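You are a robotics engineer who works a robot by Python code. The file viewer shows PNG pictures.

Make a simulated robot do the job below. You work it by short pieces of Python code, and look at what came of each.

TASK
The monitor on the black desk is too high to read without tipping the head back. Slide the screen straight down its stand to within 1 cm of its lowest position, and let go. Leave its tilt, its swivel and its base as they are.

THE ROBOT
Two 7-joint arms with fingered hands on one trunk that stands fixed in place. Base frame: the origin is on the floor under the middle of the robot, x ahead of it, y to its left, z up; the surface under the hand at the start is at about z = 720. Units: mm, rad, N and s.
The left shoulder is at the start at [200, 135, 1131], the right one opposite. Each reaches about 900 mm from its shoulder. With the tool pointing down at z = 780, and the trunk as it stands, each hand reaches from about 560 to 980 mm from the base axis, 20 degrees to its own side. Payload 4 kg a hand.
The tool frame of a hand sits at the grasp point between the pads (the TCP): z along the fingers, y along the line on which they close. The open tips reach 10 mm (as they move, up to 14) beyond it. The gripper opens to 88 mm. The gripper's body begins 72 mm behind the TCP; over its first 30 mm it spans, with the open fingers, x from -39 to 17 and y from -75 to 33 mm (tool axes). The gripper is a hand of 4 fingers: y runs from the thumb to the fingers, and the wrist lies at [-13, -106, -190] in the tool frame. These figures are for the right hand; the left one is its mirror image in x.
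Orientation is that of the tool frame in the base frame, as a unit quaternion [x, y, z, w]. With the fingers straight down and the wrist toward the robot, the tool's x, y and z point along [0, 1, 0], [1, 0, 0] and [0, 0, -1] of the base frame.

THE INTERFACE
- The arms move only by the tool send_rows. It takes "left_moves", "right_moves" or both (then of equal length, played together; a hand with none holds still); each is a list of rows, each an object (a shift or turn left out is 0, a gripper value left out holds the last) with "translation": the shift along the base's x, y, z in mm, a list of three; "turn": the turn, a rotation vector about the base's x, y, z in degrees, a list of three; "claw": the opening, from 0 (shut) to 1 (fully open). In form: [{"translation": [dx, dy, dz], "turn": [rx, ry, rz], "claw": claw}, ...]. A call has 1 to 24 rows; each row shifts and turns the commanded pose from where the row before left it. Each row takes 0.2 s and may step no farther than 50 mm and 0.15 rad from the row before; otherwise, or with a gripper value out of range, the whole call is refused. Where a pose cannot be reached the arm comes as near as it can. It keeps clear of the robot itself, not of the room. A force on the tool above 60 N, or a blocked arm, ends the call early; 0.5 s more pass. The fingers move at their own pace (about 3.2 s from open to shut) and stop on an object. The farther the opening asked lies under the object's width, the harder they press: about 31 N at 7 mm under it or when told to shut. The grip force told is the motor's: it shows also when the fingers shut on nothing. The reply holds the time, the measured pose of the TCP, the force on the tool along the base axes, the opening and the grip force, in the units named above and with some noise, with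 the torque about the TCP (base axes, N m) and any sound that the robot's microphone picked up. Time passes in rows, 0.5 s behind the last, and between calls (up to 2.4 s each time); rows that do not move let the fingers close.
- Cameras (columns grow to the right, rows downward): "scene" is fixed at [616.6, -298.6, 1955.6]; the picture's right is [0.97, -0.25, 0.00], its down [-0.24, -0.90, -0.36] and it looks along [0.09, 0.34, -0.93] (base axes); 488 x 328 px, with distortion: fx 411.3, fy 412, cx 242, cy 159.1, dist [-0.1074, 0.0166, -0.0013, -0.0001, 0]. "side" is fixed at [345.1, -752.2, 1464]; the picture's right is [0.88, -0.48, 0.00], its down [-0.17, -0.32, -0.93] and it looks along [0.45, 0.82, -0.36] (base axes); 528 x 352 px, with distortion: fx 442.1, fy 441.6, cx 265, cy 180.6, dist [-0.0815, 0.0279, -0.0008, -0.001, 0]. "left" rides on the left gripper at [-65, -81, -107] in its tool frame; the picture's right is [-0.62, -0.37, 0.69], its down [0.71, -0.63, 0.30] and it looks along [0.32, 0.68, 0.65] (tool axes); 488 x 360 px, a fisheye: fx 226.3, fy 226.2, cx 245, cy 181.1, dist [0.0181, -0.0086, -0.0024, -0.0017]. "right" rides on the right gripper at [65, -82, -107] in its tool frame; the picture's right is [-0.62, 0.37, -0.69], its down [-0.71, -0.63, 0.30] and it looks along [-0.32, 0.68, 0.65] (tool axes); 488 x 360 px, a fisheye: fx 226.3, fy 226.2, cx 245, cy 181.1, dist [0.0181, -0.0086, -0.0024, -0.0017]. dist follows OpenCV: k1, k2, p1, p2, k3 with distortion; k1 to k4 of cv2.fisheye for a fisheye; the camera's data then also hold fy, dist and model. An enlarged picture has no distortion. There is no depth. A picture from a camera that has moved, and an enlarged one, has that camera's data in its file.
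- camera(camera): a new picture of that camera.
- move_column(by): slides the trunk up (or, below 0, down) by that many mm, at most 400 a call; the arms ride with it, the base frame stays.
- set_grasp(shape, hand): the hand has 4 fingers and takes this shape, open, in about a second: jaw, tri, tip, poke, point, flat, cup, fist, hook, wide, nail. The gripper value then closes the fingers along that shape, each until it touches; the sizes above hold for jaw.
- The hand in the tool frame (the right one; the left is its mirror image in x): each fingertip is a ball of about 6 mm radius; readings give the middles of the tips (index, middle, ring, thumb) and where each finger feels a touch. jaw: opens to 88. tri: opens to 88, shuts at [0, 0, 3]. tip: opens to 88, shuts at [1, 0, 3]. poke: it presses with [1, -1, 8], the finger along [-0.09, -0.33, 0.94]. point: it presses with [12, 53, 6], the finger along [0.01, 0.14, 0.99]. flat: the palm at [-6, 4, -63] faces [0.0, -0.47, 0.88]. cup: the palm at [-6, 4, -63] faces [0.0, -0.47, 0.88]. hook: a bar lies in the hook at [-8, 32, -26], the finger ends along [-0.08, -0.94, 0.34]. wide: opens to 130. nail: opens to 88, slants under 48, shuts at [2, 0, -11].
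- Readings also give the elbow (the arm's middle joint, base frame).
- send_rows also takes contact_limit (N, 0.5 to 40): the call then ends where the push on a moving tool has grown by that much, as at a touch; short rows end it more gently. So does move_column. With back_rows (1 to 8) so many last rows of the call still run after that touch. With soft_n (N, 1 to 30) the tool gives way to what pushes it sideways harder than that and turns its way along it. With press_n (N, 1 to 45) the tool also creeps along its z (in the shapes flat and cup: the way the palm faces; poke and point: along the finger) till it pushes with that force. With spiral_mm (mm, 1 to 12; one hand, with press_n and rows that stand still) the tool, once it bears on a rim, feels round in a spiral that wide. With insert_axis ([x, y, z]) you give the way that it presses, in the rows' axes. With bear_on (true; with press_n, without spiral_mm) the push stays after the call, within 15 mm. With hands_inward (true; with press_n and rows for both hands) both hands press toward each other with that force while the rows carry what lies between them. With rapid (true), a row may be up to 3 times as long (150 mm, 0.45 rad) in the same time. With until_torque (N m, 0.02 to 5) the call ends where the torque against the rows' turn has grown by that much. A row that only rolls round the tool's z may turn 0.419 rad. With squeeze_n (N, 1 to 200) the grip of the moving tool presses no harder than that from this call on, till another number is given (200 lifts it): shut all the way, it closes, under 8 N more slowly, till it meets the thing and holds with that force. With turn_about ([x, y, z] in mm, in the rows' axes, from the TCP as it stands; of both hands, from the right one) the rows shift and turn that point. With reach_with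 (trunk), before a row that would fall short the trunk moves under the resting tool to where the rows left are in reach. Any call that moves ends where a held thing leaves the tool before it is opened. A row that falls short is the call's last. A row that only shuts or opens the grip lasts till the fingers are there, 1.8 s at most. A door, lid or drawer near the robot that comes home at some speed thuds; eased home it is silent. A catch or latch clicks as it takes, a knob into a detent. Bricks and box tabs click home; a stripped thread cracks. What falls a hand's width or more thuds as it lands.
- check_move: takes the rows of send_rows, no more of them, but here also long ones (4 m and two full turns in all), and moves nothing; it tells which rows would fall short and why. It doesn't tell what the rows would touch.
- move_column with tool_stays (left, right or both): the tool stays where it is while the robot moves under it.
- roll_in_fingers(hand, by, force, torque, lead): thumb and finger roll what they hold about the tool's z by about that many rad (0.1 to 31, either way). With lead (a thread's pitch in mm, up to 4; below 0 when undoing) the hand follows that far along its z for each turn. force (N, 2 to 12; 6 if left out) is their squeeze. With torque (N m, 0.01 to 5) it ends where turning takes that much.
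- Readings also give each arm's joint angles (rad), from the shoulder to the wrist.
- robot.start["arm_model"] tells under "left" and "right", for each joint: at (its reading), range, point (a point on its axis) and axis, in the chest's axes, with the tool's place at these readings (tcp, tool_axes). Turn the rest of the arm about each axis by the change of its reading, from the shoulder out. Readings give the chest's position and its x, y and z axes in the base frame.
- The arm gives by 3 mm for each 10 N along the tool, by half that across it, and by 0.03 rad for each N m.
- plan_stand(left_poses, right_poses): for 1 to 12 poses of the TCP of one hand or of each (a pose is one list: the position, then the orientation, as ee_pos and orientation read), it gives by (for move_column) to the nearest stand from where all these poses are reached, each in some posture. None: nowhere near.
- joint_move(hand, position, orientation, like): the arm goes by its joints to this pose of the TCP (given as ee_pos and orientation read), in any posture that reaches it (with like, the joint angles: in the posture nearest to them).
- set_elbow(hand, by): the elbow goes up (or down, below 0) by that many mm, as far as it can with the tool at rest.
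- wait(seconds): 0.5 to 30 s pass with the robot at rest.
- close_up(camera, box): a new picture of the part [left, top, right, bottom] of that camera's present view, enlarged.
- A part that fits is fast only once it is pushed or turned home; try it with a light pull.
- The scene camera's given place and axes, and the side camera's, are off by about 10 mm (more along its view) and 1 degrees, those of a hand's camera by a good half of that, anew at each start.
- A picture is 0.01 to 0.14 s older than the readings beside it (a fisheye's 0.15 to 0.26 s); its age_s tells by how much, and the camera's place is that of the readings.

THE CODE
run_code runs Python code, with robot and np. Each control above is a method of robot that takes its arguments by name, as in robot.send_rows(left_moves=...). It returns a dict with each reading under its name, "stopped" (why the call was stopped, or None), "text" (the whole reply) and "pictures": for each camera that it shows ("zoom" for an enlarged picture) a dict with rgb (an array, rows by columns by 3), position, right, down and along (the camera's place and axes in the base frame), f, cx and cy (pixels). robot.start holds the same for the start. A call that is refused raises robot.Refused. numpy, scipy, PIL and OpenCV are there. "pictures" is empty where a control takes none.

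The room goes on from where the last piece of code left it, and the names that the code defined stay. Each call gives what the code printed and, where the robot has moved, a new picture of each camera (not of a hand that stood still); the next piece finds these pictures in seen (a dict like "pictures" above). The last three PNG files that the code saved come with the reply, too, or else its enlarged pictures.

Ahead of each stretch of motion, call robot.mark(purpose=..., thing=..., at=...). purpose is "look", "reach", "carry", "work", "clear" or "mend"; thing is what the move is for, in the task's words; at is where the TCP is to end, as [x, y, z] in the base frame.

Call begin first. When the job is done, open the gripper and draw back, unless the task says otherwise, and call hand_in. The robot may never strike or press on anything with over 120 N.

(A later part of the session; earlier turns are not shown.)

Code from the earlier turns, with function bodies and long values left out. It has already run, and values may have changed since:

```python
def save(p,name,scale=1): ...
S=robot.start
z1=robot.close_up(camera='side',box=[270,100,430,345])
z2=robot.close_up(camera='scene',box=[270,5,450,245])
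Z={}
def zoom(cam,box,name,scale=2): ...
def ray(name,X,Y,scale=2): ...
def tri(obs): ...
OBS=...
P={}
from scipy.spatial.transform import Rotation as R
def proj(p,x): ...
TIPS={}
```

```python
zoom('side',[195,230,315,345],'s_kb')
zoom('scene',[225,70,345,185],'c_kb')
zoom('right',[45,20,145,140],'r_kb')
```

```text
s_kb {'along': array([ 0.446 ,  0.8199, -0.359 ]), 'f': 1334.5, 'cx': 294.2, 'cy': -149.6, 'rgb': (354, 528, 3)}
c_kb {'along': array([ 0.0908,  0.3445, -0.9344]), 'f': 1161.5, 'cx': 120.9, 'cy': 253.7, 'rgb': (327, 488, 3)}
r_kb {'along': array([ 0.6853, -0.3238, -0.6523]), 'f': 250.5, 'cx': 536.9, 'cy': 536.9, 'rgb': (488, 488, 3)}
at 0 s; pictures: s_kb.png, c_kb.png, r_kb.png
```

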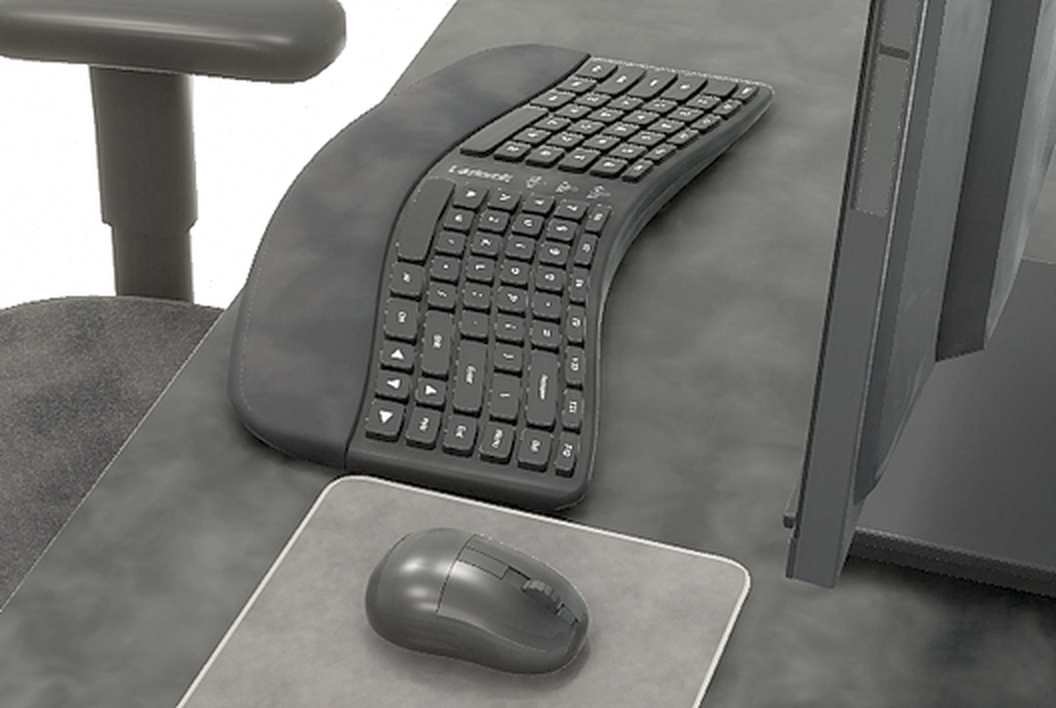

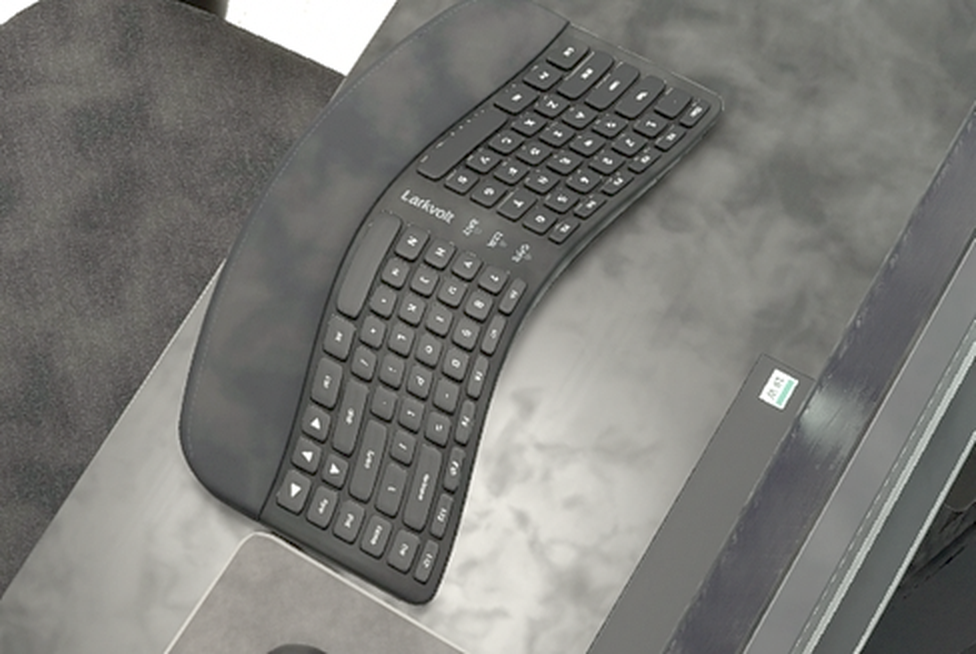

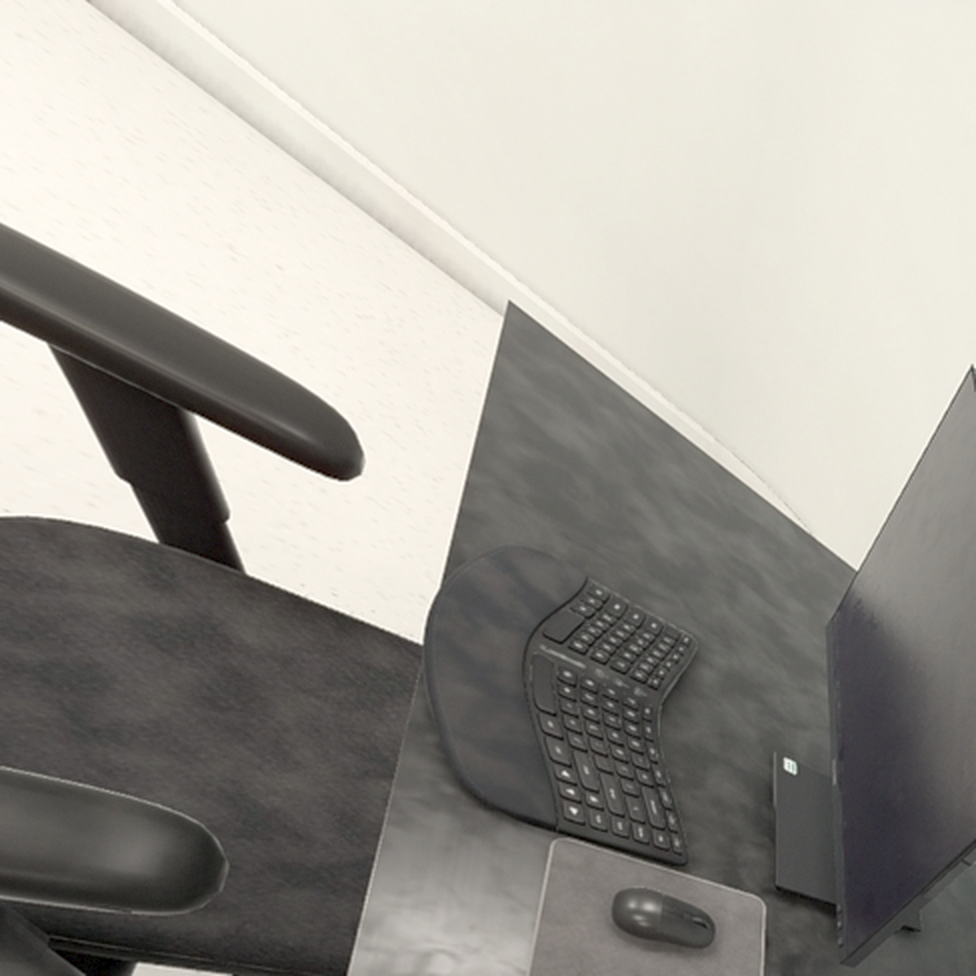

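```python
from scipy.optimize import least_squares
Z['s_all']=z1['pictures']['zoom'];Z['c_all']=z2['pictures']['zoom']
OBS['BLf']=[('l_mon',288,798),('r_mon',420,356),('c_far',178,598)]
OBS['TLf'].append(('r_kb',971,366))
OBS.update({
'dFR':[('c_pad',78,594),('r_pad',148,775),('l_pad',833,930)],
'dBR':[('r_pad',963,659),('l_pad',692,401)],
'dFL':[('r_kb',510,300),('s_all',150.5*2,131.5*2)],
'dBL':[('s_all',394.5*2,160.5*2),('c_all',487*2,75*2)],
'kR':[('s_kb',386,416),('c_kb',295,490),('r_pad',466,257)],
'kCtrl':[('s_kb',598,67),('c_kb',569,51),('r_mon',48,299)],
'kEsc':[('s_kb',746,91),('c_kb',697,112),('r_mon',195,378)],
'kF12':[('s_kb',567,451),('c_kb',429,561),('r_mon',180,705)],
'pFR':[('c_pad',412,368),('r_pad',414,493),('l_pad',523,827)],
'pBR':[('c_pad',677,541),('r_pad',657,517),('l_pad',520,705)],
'pBL':[('c_pad',873,228),('r_pad',663,351),('l_pad',361,727),('s_kb',745,567)],
'pFL':[('c_pad',616,71),('r_pad',446,286),('l_pad',355,822),('s_kb',340,479)],
})
KN=[('s_hand',174,583,TIPS['right'][3]),('s_hand',937,497,TIPS['right'][2]),('c_lhand',212,523,TIPS['left'][3]),('c_lhand',692,435,TIPS['left'][0]),('c_rhand',748,348,TIPS['right'][0])]
cams='sclr'
names=list(OBS)
x0=np.concatenate([np.zeros(24)]+[tri(OBS[k])[0] for k in names])
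def corr(p,c):
    q=dict(p);Rm=R.from_rotvec(c[3:]);q['position']=p['position']+c[:3]
    for a in('right','down','along'):q[a]=Rm.apply(p[a])
    return q
def res(x,show=False):
    C=x[:24].reshape(4,6);Q=dict(zip(names,x[24:].reshape(-1,3)));r=[]
    for i in range(4):
        s=1 if i<2 else .55
        r+=list(C[i,:3]/(8*s))+list(C[i,3:]/(np.radians(.8)*s))
    for k in names:
        for n,X,Y in OBS[k]:
            p=corr(Z[n],C[cams.index(n[0])]);e=((proj(p,Q[k])+.5)*2-.5)-[X,Y]
            r+=list(e/2.5)
            if show and np.abs(e).max()>3:print(k,n,e.round(1))
    for n,X,Y,t in KN:
        p=corr(Z[n],C[cams.index(n[0])]);e=((proj(p,t)+.5)*2-.5)-[X,Y];r+=list(e/10)
        if show:print('tip',n,e.round(1))
    zs=[Q[k][2] for k in('dFR','dBR','dFL','dBL')]+[Q[k][2]-3 for k in('pFR','pBR','pFL','pBL')]
    r+=list((np.array(zs)-np.mean(zs))/1.5)
    r+=[(Q['TRf'][2]-Q['TLf'][2])/1.5,(Q['BRf'][2]-Q['BLf'][2])/1.5]
    return np.array(r)
sol=least_squares(res,x0,x_scale='jac',loss='soft_l1')
res(sol.x,True)
C=sol.x[:24].reshape(4,6);Q=dict(zip(names,sol.x[24:].reshape(-1,3)))
print(C[:,:3].round(1),np.degrees(C[:,3:]).round(2))
for k in names:print(k,Q[k].round(1))
print(np.linalg.norm(Q['TRf']-Q['TLf']),np.linalg.norm(Q['TRf']-Q['BRf']))
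```

```text
kCtrl r_mon [4.2 0.3]
tip s_hand [9.3 2.1]
tip s_hand [-6.4 -1.4]
tip c_lhand [ 4.7 -1.6]
tip c_lhand [-6.6 -2.2]
tip c_rhand [-3.   8.4]
[[ 0.9 -5.5  3.1]
 [-3.3 -3.7 -3.3]
 [-1.7 -2.1  4.3]
 [-0.4  0.9 -4.1]] [[-0.4  -0.04  0.1 ]
 [ 0.25  1.05  0.11]
 [-0.04 -0.08 -0.75]
 [ 0.27 -0.32  0.22]]
TRf [ 788.8 -147.9 1170.4]
TRb [ 800.1 -158.6 1168.7]
TLf [1175.6  225.9 1169.9]
TLb [1185.9  213.9 1168.2]
BRf [ 768.9 -126.6  843.1]
BLf [1159.9  249.3  843.1]
baseFR [856.3   7.4 742.8]
baseFL [1016.6  161.6  744.1]
baseBR [1001.6 -137.8  739.6]
dc [1007.7  -94.3  743.1]
sticker [1018.7  138.7  744.4]
colFR [1013.1  -37.  1062.6]
colFL [1056.     6.  1061.3]
colBR [1044.8  -68.9 1038.2]
colBL [1089.1  -26.1 1035.9]
dFR [337.6 -86.6 723.9]
dBR [ 829.8 -584.3  723.9]
dFL [1220.1  783.6  723.9]
dBL [1712.3  285.1  723.8]
kR [739.7 152.9 739. ]
kCtrl [972.9 385.5 738.7]
kEsc [1033.2  324.   738.7]
kF12 [799.5  93.1 738.4]
pFR [549.3 -11.3 726.9]
pBR [ 673.  -145.6  726.9]
pBL [835.1   2.7 727.5]
pFL [711.  138.5 725.9]
537.9149757940456 328.5813882573522
at 0 s; pictures: none, as the robot has not moved
```

```python
top=(Q['TRf']+Q['TRb']+Q['TLf']+Q['TLb'])/4
u=Q['TLf']-Q['TRf'];u[2]=0;u/=np.linalg.norm(u);n=np.array([u[1],-u[0],0])
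col=(Q['colFR']+Q['colFL']+Q['colBR']+Q['colBL'])/4
print(top,u,n,(col-top)@u,(col-top)@n)
Zv=np.array([0,0,1.])
def palmR(psi,pitch=0):
    h=np.array([np.cos(np.radians(psi)),np.sin(np.radians(psi)),0]);a=np.arctan2(.47,.88)-np.radians(pitch)
    y=np.cos(a)*h+np.sin(a)*Zv;z=np.sin(a)*h-np.cos(a)*Zv
    return R.from_matrix(np.c_[np.cross(y,z),y,z])
palm=np.array([6,4,-63.])
p0=np.array(S['left_ee_pos']);R0=R.from_quat(S['left_orientation'])
for psi in(-20,-30,-38,-46):
    Rt=palmR(psi,4)
    poses=[list(top+[0,0,dz]-Rt.apply(palm))+list(Rt.as_quat()) for dz in(40,0,-50,-100)]
    print(psi,np.round(poses[0],2),robot.plan_stand(left_poses=poses)['text'])
    rows=[{'translation':list(np.array(poses[0][:3])-p0),'turn':list((Rt*R0.inv()).as_rotvec(degrees=True))}]+[{'translation':[0,0,-35]}]*4
    print(robot.check_move(left_moves=rows)['text'])
```

```text
[ 987.59056087   33.31767124 1169.28897788] [0.71913704 0.69486827 0.        ] [ 0.69486827 -0.71913704  0.        ] 0.3819366397671752 90.52264688753348
-20 [1.00629e+03 2.01300e+01 1.15015e+03 8.00000e-01 5.60000e-01 1.20000e-01
 1.70000e-01] by: None
every row is in reach
left fingertips at the last pose, as now bent (base frame): [[1045.0, -1.0, 1029.0], [1051.0, 12.0, 1028.0], [1055.0, 26.0, 1031.0], [962.0, 35.0, 989.0]]
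-30 [1.00371e+03 1.70800e+01 1.15015e+03 8.50000e-01 4.90000e-01 1.00000e-01
 1.80000e-01] by: None
every row is in reach
left fingertips at the last pose, as now bent (base frame): [[1038.0, -10.0, 1029.0], [1047.0, 1.0, 1028.0], [1053.0, 14.0, 1031.0], [962.0, 40.0, 989.0]]
-38 [1.00130e+03 1.50000e+01 1.15015e+03 8.80000e-01 4.30000e-01 9.00000e-02
 1.90000e-01] by: None
every row is in reach
left fingertips at the last pose, as now bent (base frame): [[1032.0, -17.0, 1029.0], [1042.0, -7.0, 1028.0], [1049.0, 5.0, 1031.0], [963.0, 43.0, 989.0]]
-46 [9.98610e+02 1.32700e+01 1.15015e+03 9.10000e-01 3.70000e-01 8.00000e-02
 1.90000e-01] by: None
left hand would fall short: row 1, 2, 3 (row 1: the arm is stretched; short by 18.0 mm and 0.035 rad; another posture of the arm reaches the last pose; with reach_with the robot looks for a place from which the rows are in reach)
left fingertips at the last pose, as now bent (base frame): [[1024.0, -23.0, 1029.0], [1035.0, -14.0, 1028.0], [1045.0, -4.0, 1031.0], [965.0, 46.0, 989.0]]
at 0 s; pictures: scene, side
```

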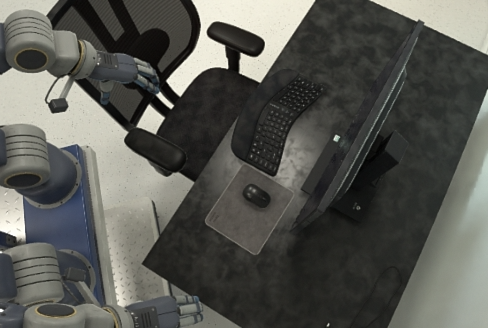

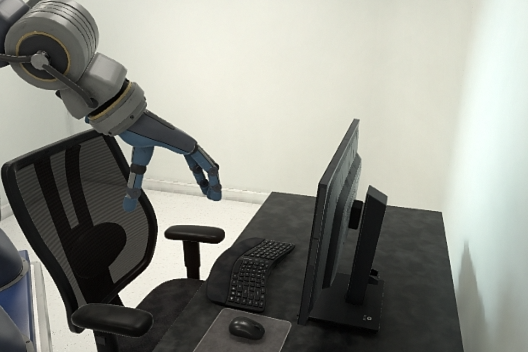

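```python
np.set_printoptions(suppress=True)
Rt=palmR(-30,3)
robot.mark(purpose='reach',thing="the top edge of the monitor's screen",at=[float(v) for v in top-Rt.apply(palm)])
r=robot.set_grasp(shape='flat',hand='left')
print(r['text'])
hd=np.array([0,.88,.47]);hd/=np.linalg.norm(hd);nd=np.array([0,-hd[2],hd[1]])
for t in r['left_fingertips']:
    d=np.array(t)-palm;print('side',d[0],'along',d@hd,'below',d@nd)
zoom('scene',[40,30,190,130],'c_lhand2')
zoom('left',[60,100,340,340],'l_hand2')
```

```text
clock: 0.9
left_ee_pos: [492.1, 139.5, 1266.6]
left_orientation: [0.707, 0.708, 0.0, 0.0]
left_contact_force: [0.3, -0.1, 0.6]
left_wrist_torque: [0.03, 0.0, 0.01]
left_opening: 0.0
left_gripper_force: 0.1
left_shape: flat
left_fingertips: [[-10.1, 79.5, -18.2], [9.0, 85.8, -12.1], [26.8, 79.5, -16.7], [-43.1, 42.7, -37.9]]
left_joint angles: [0.04, -0.49, -0.03, 2.206, 0.04, 0.782, -0.091]
left_elbow: [58.2, 130.3, 1468.0]
right_ee_pos: [481.8, -265.4, 1249.8]
right_orientation: [0.706, 0.708, 0.001, 0.0]
right_contact_force: [-1.1, -0.1, -0.5]
right_wrist_torque: [0.0, 0.04, 0.02]
right_opening: 87.7
right_gripper_force: 0.0
right_shape: jaw
right_fingertips: [[5.7, 49.1, 2.0], [-9.2, 49.5, 3.1], [-23.3, 49.7, -0.5], [-0.5, -49.8, 1.0]]
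right_joint angles: [-0.091, -0.449, -0.515, 2.178, 0.072, 0.766, -0.485]
right_elbow: [76.2, -166.2, 1471.3]
trunk travel left (down, up): [-586.0, 184.0]
chest position: [200.1, -0.2, 1131.4]
chest axes: [[1.0, 0.0, -0.0008], [0.0, 1.0, 0.0001], [0.0008, -0.0001, 1.0]]
side -16.1 along 87.70234324549446 below 3.9482894080186814
side 3.0 along 96.133179044135 below 6.3609658754218215
side 20.8 along 88.40900585850618 below 5.271402385572543
side -49.1 along 45.96113587861911 below 3.9081950753655357
c_lhand2 {'along': array([ 0.0908,  0.3445, -0.9344]), 'f': 1275.0, 'cx': 649.5, 'cy': 415.6, 'rgb': (327, 488, 3)}
l_hand2 {'along': array([ 0.6822,  0.326 , -0.6544]), 'f': 251.1, 'cx': 351.9, 'cy': 154.4, 'rgb': (488, 488, 3)}
at 1 s; pictures: scene, left, side, c_lhand2.png, l_hand2.png
```

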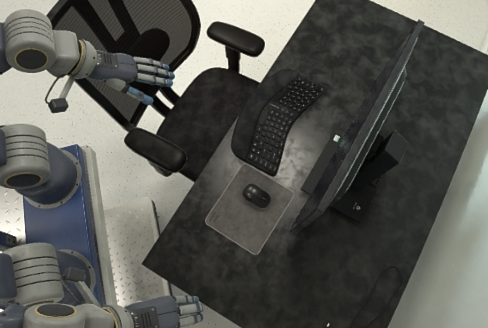

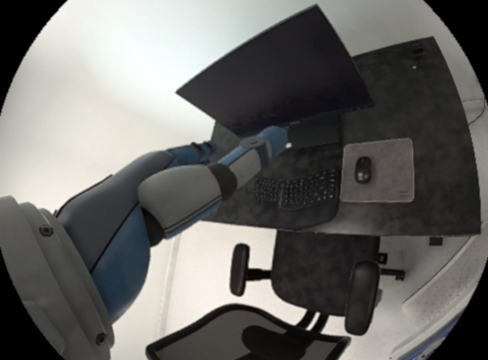

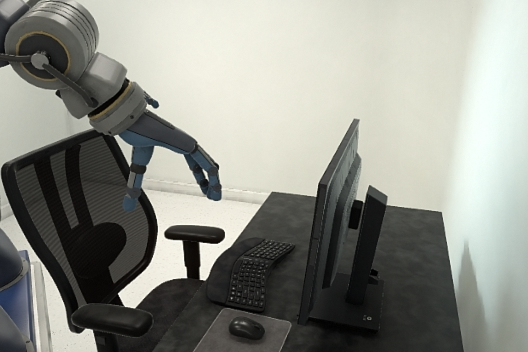

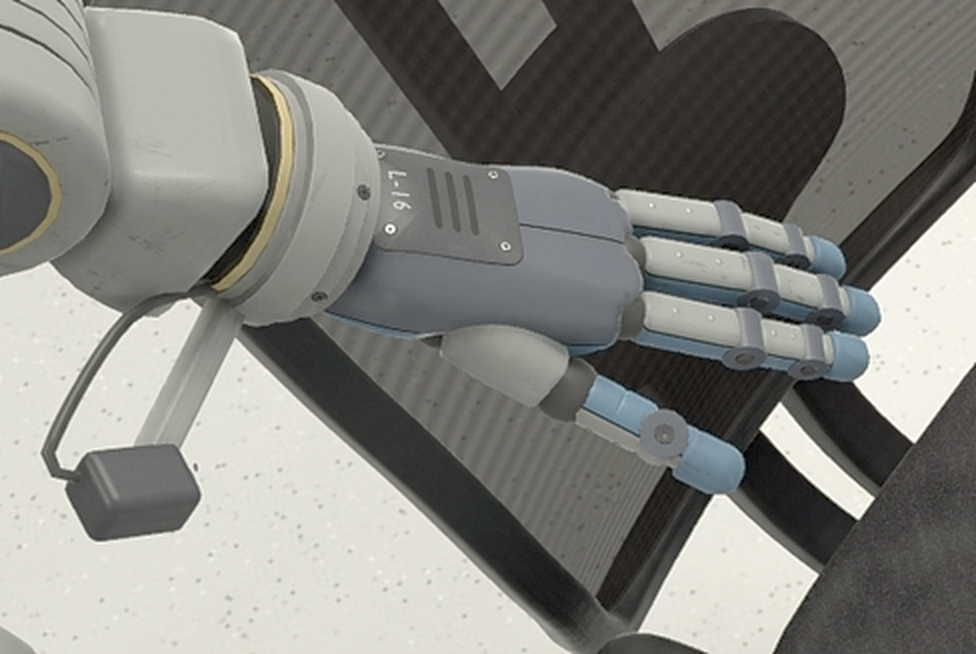

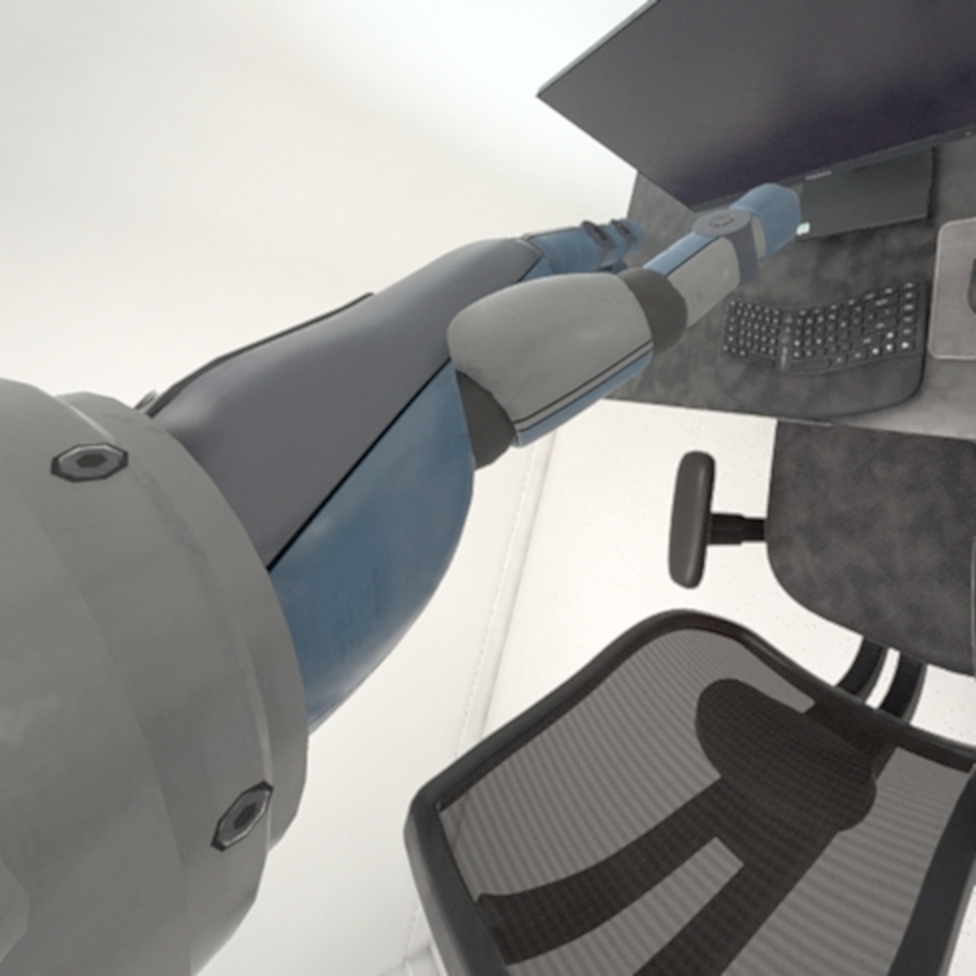

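```python
psi=-30
hv=np.array([np.cos(np.radians(psi)),np.sin(np.radians(psi)),0])
Rt=R.from_rotvec(-np.radians(13)*hv)*palmR(psi,2)
cpt=palm+np.array([-4,0,0])+nd*4      # where the edge should bear, between thumb root and palm
print('tips rel',Rt.apply(np.array(r['left_fingertips'])-cpt).round(1),'cam',Rt.apply(np.array([-65,-81,-107])-cpt)@np.c_[u,n,Zv])
touch=top-Rt.apply(cpt)
hover=touch+[0,0,32]
def path(p0,R0,p1,R1,N):
    t=np.linspace(0,1,N+1);s=(1-np.cos(np.pi*t))/2;ds=np.diff(s)
    rv=(R1*R0.inv()).as_rotvec(degrees=True)
    return [{'translation':[float(v) for v in (p1-p0)*d],'turn':[float(v) for v in rv*d]} for d in ds]
rows=path(np.array(r['left_ee_pos']),R.from_quat(r['left_orientation']),hover,Rt,18)
c=robot.check_move(left_moves=rows+[{'translation':[0,0,-35]}]*4);print(hover,c['text'])
if 'every row is in reach' in c['text']:
    robot.mark(purpose='reach',thing="the top edge of the monitor's screen",at=[float(v) for v in hover])
    r=robot.send_rows(left_moves=rows);print(r['text'])
    zoom('side',[280,95,400,195],'s_h1')
    zoom('scene',[310,60,450,160],'c_h1')
```

```text
tips rel [[ 69.7 -54.6  -0.2]
 [ 85.9 -43.2  -7.1]
 [ 88.1 -24.1  -9.8]
 [ 17.6 -61.3   8.7]] cam [-87.74918538 -74.25864837  21.02071365]
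[1001.52327055    8.90975463 1148.79619954] every row is in reach
left fingertips at the last pose, as now bent (base frame): [[1055.0, -21.0, 1062.0], [1071.0, -10.0, 1054.0], [1073.0, 10.0, 1052.0], [1003.0, -27.0, 1069.0]]
clock: 5.7
left_ee_pos: [1000.1, 9.0, 1149.9]
left_orientation: [0.825, 0.506, 0.017, 0.25]
left_contact_force: [-0.3, 0.7, -0.1]
left_wrist_torque: [0.01, 0.05, 0.02]
left_opening: 0.0
left_gripper_force: 0.0
left_shape: flat
left_fingertips: [[-9.8, 78.4, -17.1], [9.2, 89.0, -17.1], [26.9, 81.5, -19.4], [-33.3, 46.7, -38.6]]
left_joint angles: [-0.016, 1.126, -0.058, 0.511, 0.998, 0.731, -0.869]
left_elbow: [540.8, 132.6, 1250.6]
right_ee_pos: [482.1, -265.3, 1249.7]
right_orientation: [0.706, 0.708, 0.001, 0.0]
right_contact_force: [0.8, -0.1, 0.1]
right_wrist_torque: [-0.01, 0.0, 0.01]
right_opening: 87.7
right_gripper_force: 0.0
right_shape: jaw
right_fingertips: [[5.7, 49.1, 2.0], [-9.2, 49.5, 3.1], [-23.3, 49.7, -0.5], [-0.5, -49.8, 1.0]]
right_joint angles: [-0.089, -0.45, -0.515, 2.18, 0.072, 0.766, -0.485]
right_elbow: [74.7, -163.8, 1470.8]
left joints allow a turn about the tool's z of: [0.0, -1.047]
trunk travel left (down, up): [-586.0, 184.0]
chest position: [200.9, -0.4, 1130.2]
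chest axes: [[1.0, 0.0, -0.0014], [0.0, 1.0, 0.0001], [0.0014, -0.0001, 1.0]]
s_h1 {'along': array([ 0.446 ,  0.8199, -0.359 ]), 'f': 1547.9, 'cx': -1.2, 'cy': 303.1, 'rgb': (354, 528, 3)}
c_h1 {'along': array([ 0.0908,  0.3445, -0.9344]), 'f': 1304.3, 'cx': -205.5, 'cy': 324.0, 'rgb': (327, 488, 3)}
at 6 s; pictures: scene, left, side, s_h1.png, c_h1.png
```

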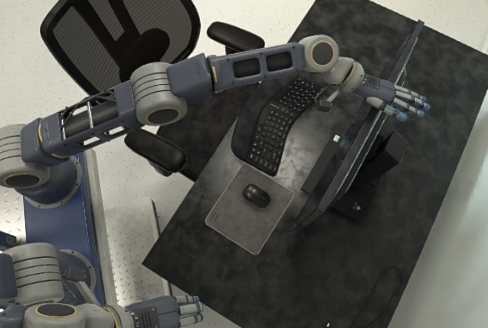

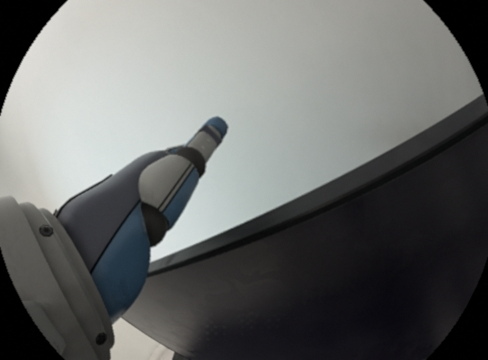

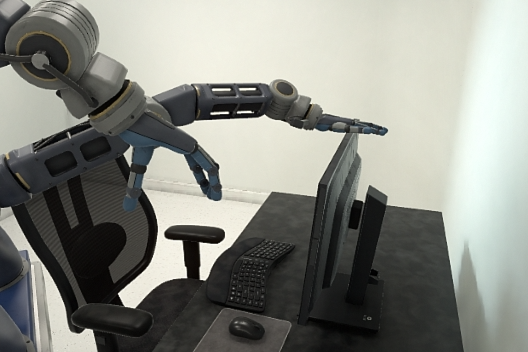

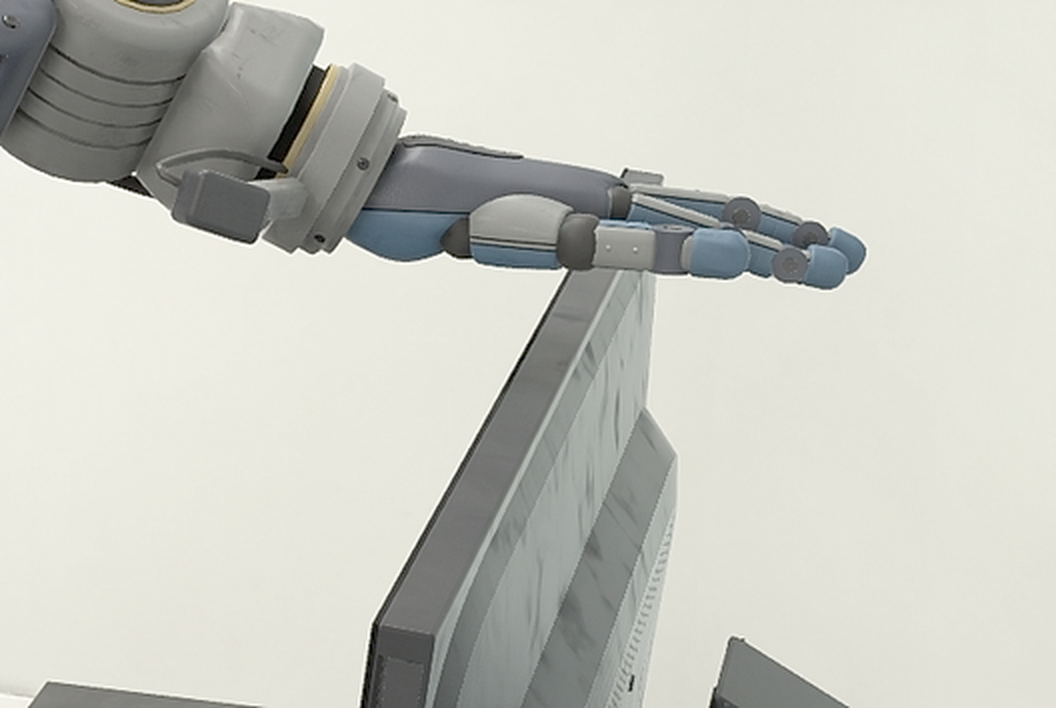

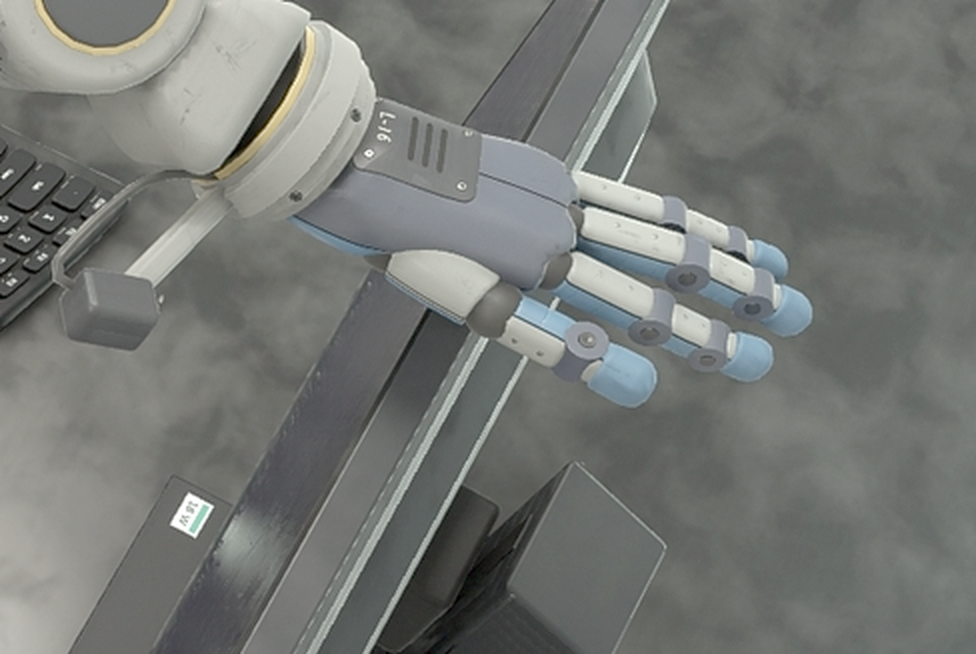

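```python
def px(name,x):
    return ((proj(corr(Z[name],C[cams.index(name[0])]),x)+.5)*2-.5).round()
Rm=R.from_quat(r['left_orientation']);pe=np.array(r['left_ee_pos'])
T=Rm.apply(np.array(r['left_fingertips']))+pe
for nme in('s_h1','c_h1'):
    print(nme,[px(nme,t) for t in T],'palm',px(nme,pe+Rm.apply(palm)),'top',px(nme,top))
def tric(obs):
    A=np.zeros((3,3));b=np.zeros(3);rs=[]
    for nm,X,Y in obs:
        Z['_']=corr(Z[nm],C[cams.index(nm[0])]);rs.append(ray('_',X,Y))
    for o,d in rs:
        M=np.eye(3)-np.outer(d,d);A+=M;b+=M@o
    x=np.linalg.solve(A,b)
    return x,[round(float(np.linalg.norm(np.cross(x-o,d))),1) for o,d in rs]
B=np.c_[u,n,Zv]
print('thumb',tric([('s_h1',728,254),('c_h1',633,384)]),T[3])
print('index',tric([('s_h1',832,269),('c_h1',753,358)]),T[0])
print('index knuckle',(tric([('s_h1',618,204),('c_h1',556,270)])[0]-top)@B)
print('thumb mcp',(tric([('s_h1',578,241),('c_h1',494,308)])[0]-top)@B)
print('palm',(pe+Rm.apply(palm)-top)@B)
```

```text
s_h1 [array([826., 270.]), array([842., 254.]), array([806., 256.]), array([726., 255.])] palm [554. 240.] top [552. 348.]
c_h1 [array([750., 354.]), array([788., 308.]), array([763., 265.]), array([633., 371.])] palm [489. 240.] top [459. 305.]
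thumb (array([1008.47445684,  -25.54628488, 1213.23005309]), [0.3, 0.3]) [1011.64025714  -20.76621842 1211.22319876]
index (array([1055.29204027,  -22.92082189, 1201.73015998]), [0.3, 0.3]) [1055.34354895  -20.93265656 1200.76449027]
index knuckle [-6.94405039 19.25936003 52.80171235]
thumb mcp [-23.11125383   8.82553752  43.52707916]
palm [ 3.66311634 -2.31829675 36.06457357]
at 6 s; pictures: none, as the robot has not moved
```

```python
def brief(r):
    print('\n'.join(l for l in r['text'].split('\n') if not l.startswith(('right','chest axes','trunk'))))
rows=[{'translation':[float(n[0]),float(n[1]),-4.8]}]*5+[{'translation':[0,0,-5]}]*6
robot.mark(purpose='work',thing="the monitor's screen",at=[float(v) for v in hover+5*n+[0,0,-54]])
r=robot.send_rows(left_moves=rows,contact_limit=32);brief(r);print(r['stopped'])
zoom('side',[290,110,410,190],'s_top1')
zoom('side',[285,255,405,335],'s_low1')
zoom('scene',[270,160,390,240],'c_near1')
```

```text
clock: 8.3
left_ee_pos: [1003.1, 7.4, 1101.7]
left_orientation: [0.825, 0.507, 0.019, 0.248]
left_contact_force: [-2.9, 1.7, 9.8]
left_wrist_torque: [0.14, 0.1, 0.04]
left_opening: 0.0
left_gripper_force: 0.0
left_shape: flat
left_fingertips: [[-9.8, 78.4, -17.1], [9.2, 89.0, -17.1], [26.9, 81.5, -19.4], [-34.9, 48.0, -40.6]]
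left_touch: [-, -, -, [-9.6, -13.0, -66.4]]
left_joint angles: [-0.005, 1.162, 0.01, 0.59, 1.037, 0.648, -1.0]
left_elbow: [544.4, 134.0, 1241.2]
left joints allow a turn about the tool's z of: [0.175, -1.047]
chest position: [200.4, -0.4, 1130.3]
None
s_top1 {'along': array([ 0.446 ,  0.8199, -0.359 ]), 'f': 1918.3, 'cx': -108.5, 'cy': 311.4, 'rgb': (354, 528, 3)}
s_low1 {'along': array([ 0.446 ,  0.8199, -0.359 ]), 'f': 1890.1, 'cx': -84.2, 'cy': -319.5, 'rgb': (354, 528, 3)}
c_near1 {'along': array([ 0.0908,  0.3445, -0.9344]), 'f': 1633.3, 'cx': -111.2, 'cy': -1.7, 'rgb': (327, 488, 3)}
at 8 s; pictures: scene, left, side, s_top1.png, s_low1.png, c_near1.png
```

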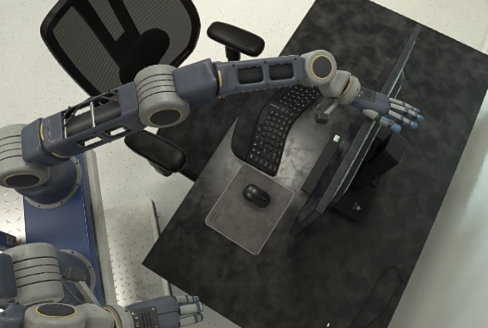

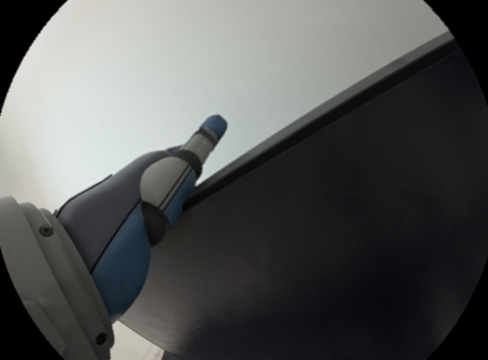

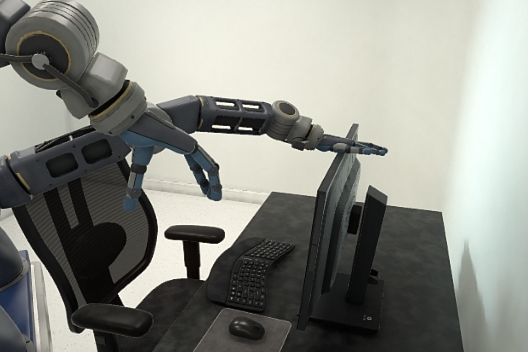

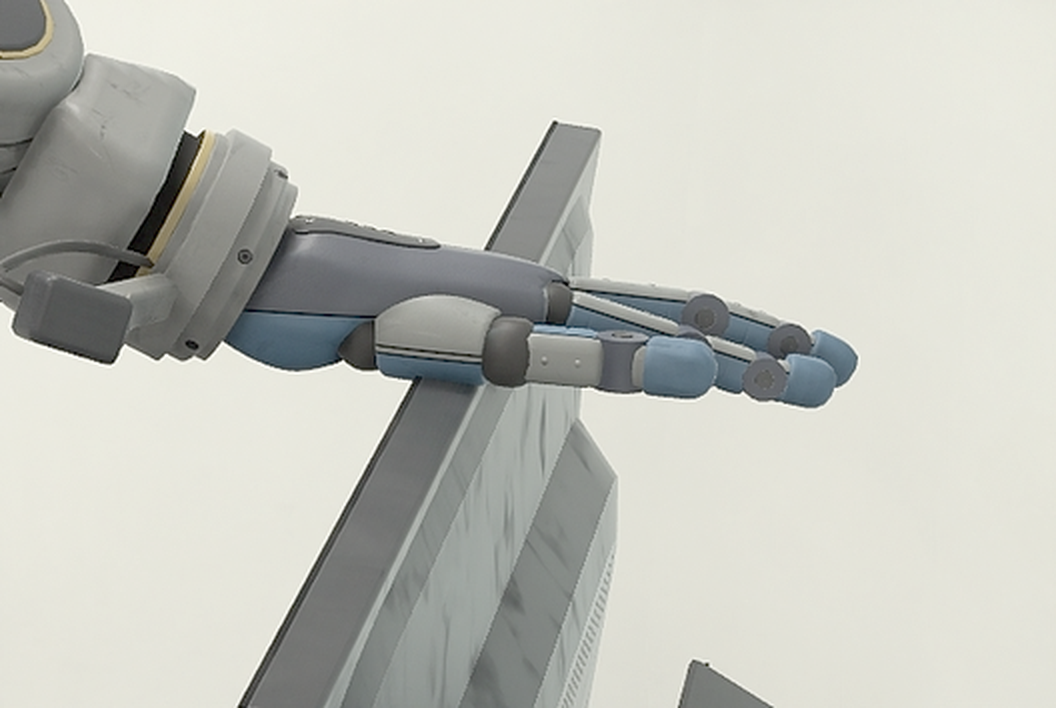

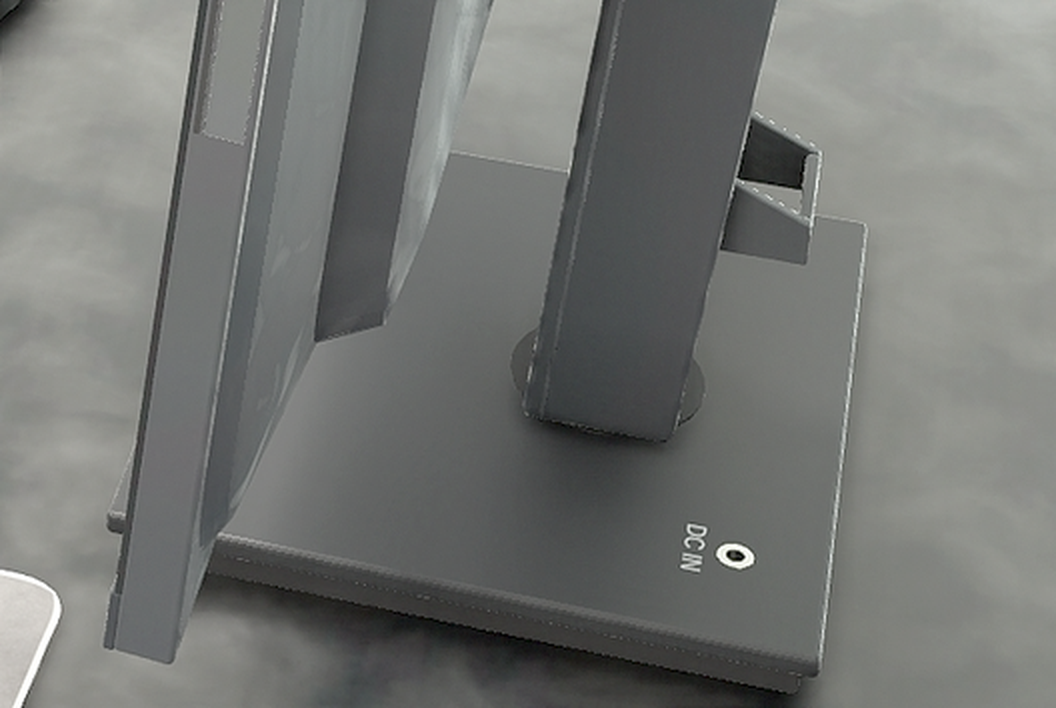

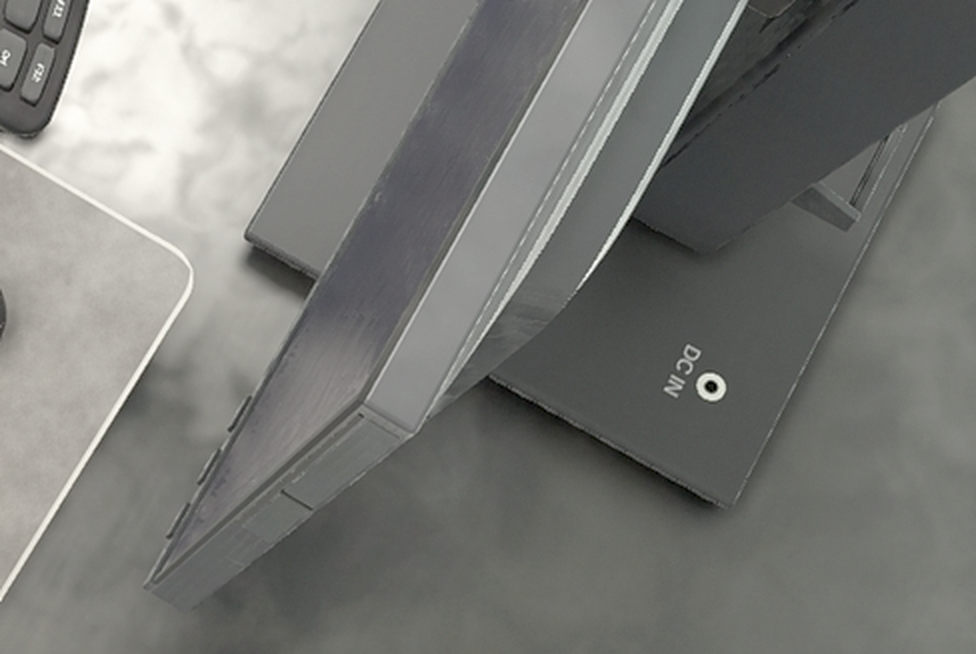

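```python
d1=(tric([('s_low1',105,647),('c_near1',143,586)])[0]-tric(OBS['BRf'][:2])[0])@B
print('bottom corner moved (u,n,z)',d1.round(1))
print('far top corner predicted',px('s_top1',Q['TLf']+[0,0,d1[2]])-px('s_top1',Q['TLf']),'seen',(555-560,121-80))
print('near top corner predicted',px('c_near1',Q['TRf']+[0,0,d1[2]])-px('c_near1',Q['TRf']),'seen',(361-375,403-391))
if np.abs(d1[:2]).max()<2:
    pe=np.array(r['left_ee_pos'])
    robot.mark(purpose='work',thing="the monitor's screen",at=[float(v) for v in pe+[0,0,-75]])
    r=robot.send_rows(left_moves=[{'translation':[0,0,-5]}]*15,contact_limit=14);brief(r);print(r['stopped'])
    zoom('side',[285,120,420,240],'s_top2')
    zoom('side',[285,272,405,352],'s_low2')
    zoom('scene',[270,160,390,240],'c_near2')
```

```text
bottom corner moved (u,n,z) [ -0.2  -1.3 -13.9]
far top corner predicted [-4. 40.] seen (-5, 41)
near top corner predicted [-9. 14.] seen (-14, 12)
clock: 11.8
left_ee_pos: [1002.1, 8.3, 1028.8]
left_orientation: [0.824, 0.508, 0.018, 0.249]
left_contact_force: [-3.0, 3.7, 12.1]
left_wrist_torque: [0.16, 0.23, -0.01]
left_opening: 0.0
left_gripper_force: 0.1
left_shape: flat
left_fingertips: [[-10.0, 78.9, -18.1], [9.2, 89.0, -17.1], [26.9, 81.5, -19.4], [-33.9, 47.4, -39.0]]
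left_touch: [-, -, -, [-8.9, -17.0, -69.0]]
left_joint angles: [0.037, 1.232, 0.133, 0.675, 1.105, 0.548, -1.215]
left_elbow: [552.7, 142.4, 1214.2]
left joints allow a turn about the tool's z of: [0.175, -1.222]
chest position: [200.8, 0.0, 1130.5]
None
s_top2 {'along': array([ 0.446 ,  0.8199, -0.359 ]), 'f': 1287.6, 'cx': 6.2, 'cy': 178.6, 'rgb': (354, 528, 3)}
s_low2 {'along': array([ 0.446 ,  0.8199, -0.359 ]), 'f': 1876.5, 'cx': -82.4, 'cy': -390.2, 'rgb': (354, 528, 3)}
c_near2 {'along': array([ 0.0908,  0.3445, -0.9344]), 'f': 1633.3, 'cx': -111.2, 'cy': -1.7, 'rgb': (327, 488, 3)}
at 12 s; pictures: scene, left, side, s_top2.png, s_low2.png, c_near2.png
```

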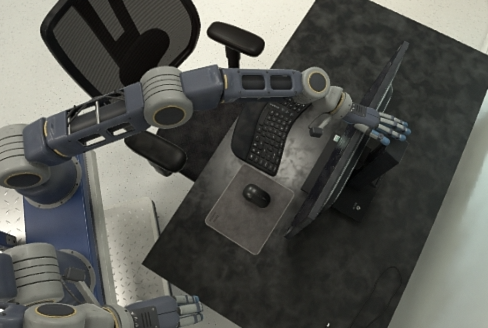

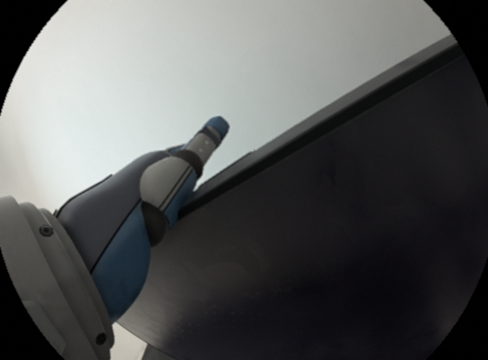

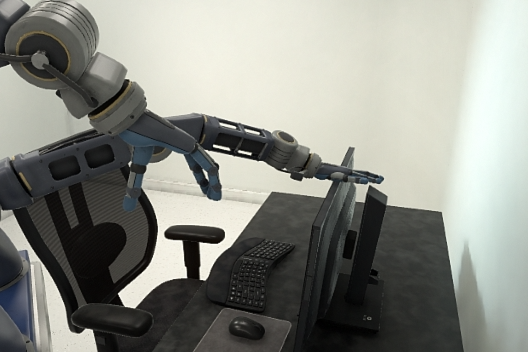

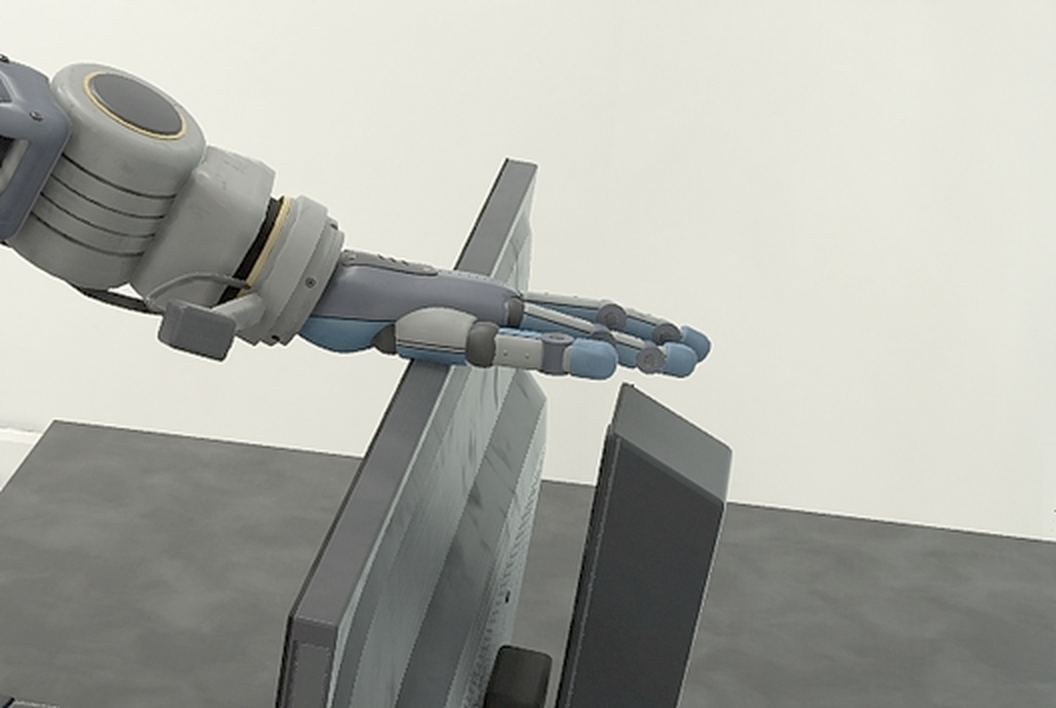

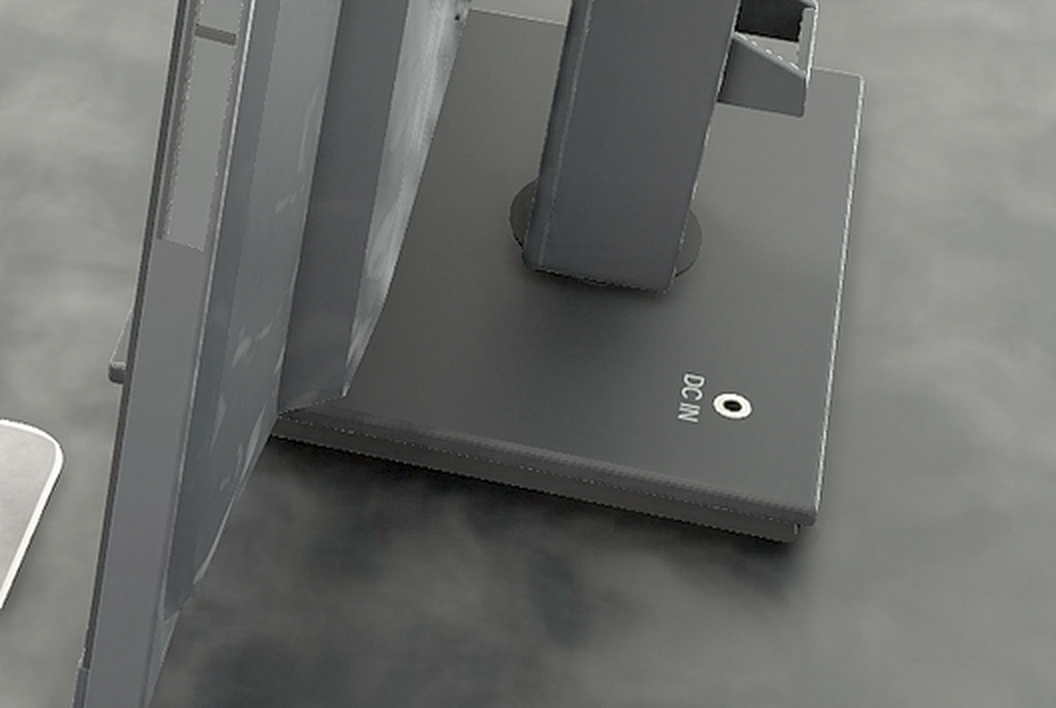

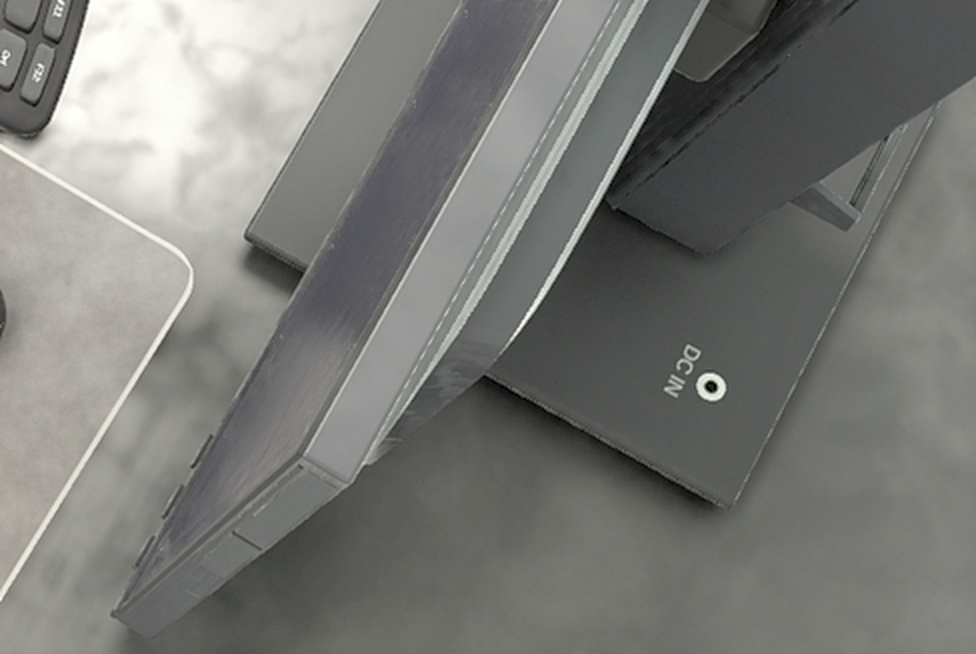

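```python
print('TR moved',((tric([('s_top2',289,615),('c_near2',299,452)])[0]-tric(OBS['TRf'][:2])[0])@B).round(1))
Rm=R.from_quat(r['left_orientation']);pe=np.array(r['left_ee_pos'])
T=Rm.apply(np.array(r['left_fingertips']))+pe
t0=top*[1,1,0]
print('tips',((T-t0)@B).round(1))
print('col',[((Q[k]-t0)@B).round(1) for k in('colFR','colFL','colBR','colBL')])
zoom('right',[115,55,175,140],'r_low2')
zoom('scene',[350,10,470,90],'c_far2')
zoom('side',[335,160,405,210],'s_fing2')
```

```text
TR moved [  0.5  -8.1 -86.5]
tips [[  12.3   88.  1080.7]
 [  33.7   91.6 1079.9]
 [  47.8   79.4 1074.7]
 [ -19.6   58.2 1090.8]]
col [array([ -30.5,   68.3, 1062.6]), array([  30.2,   67.2, 1061.3]), array([ -29.9,  113.3, 1038.2]), array([  31.7,  113.3, 1035.9])]
r_low2 {'along': array([ 0.6848, -0.3238, -0.6529]), 'f': 938.2, 'cx': 738.0, 'cy': 665.5, 'rgb': (488, 488, 3)}
c_far2 {'along': array([ 0.0908,  0.3445, -0.9344]), 'f': 1541.9, 'cx': -409.2, 'cy': 586.4, 'rgb': (327, 488, 3)}
s_fing2 {'along': array([ 0.446 ,  0.8199, -0.359 ]), 'f': 3095.7, 'cx': -476.7, 'cy': 145.5, 'rgb': (354, 528, 3)}
at 12 s; pictures: r_low2.png, c_far2.png, s_fing2.png
```

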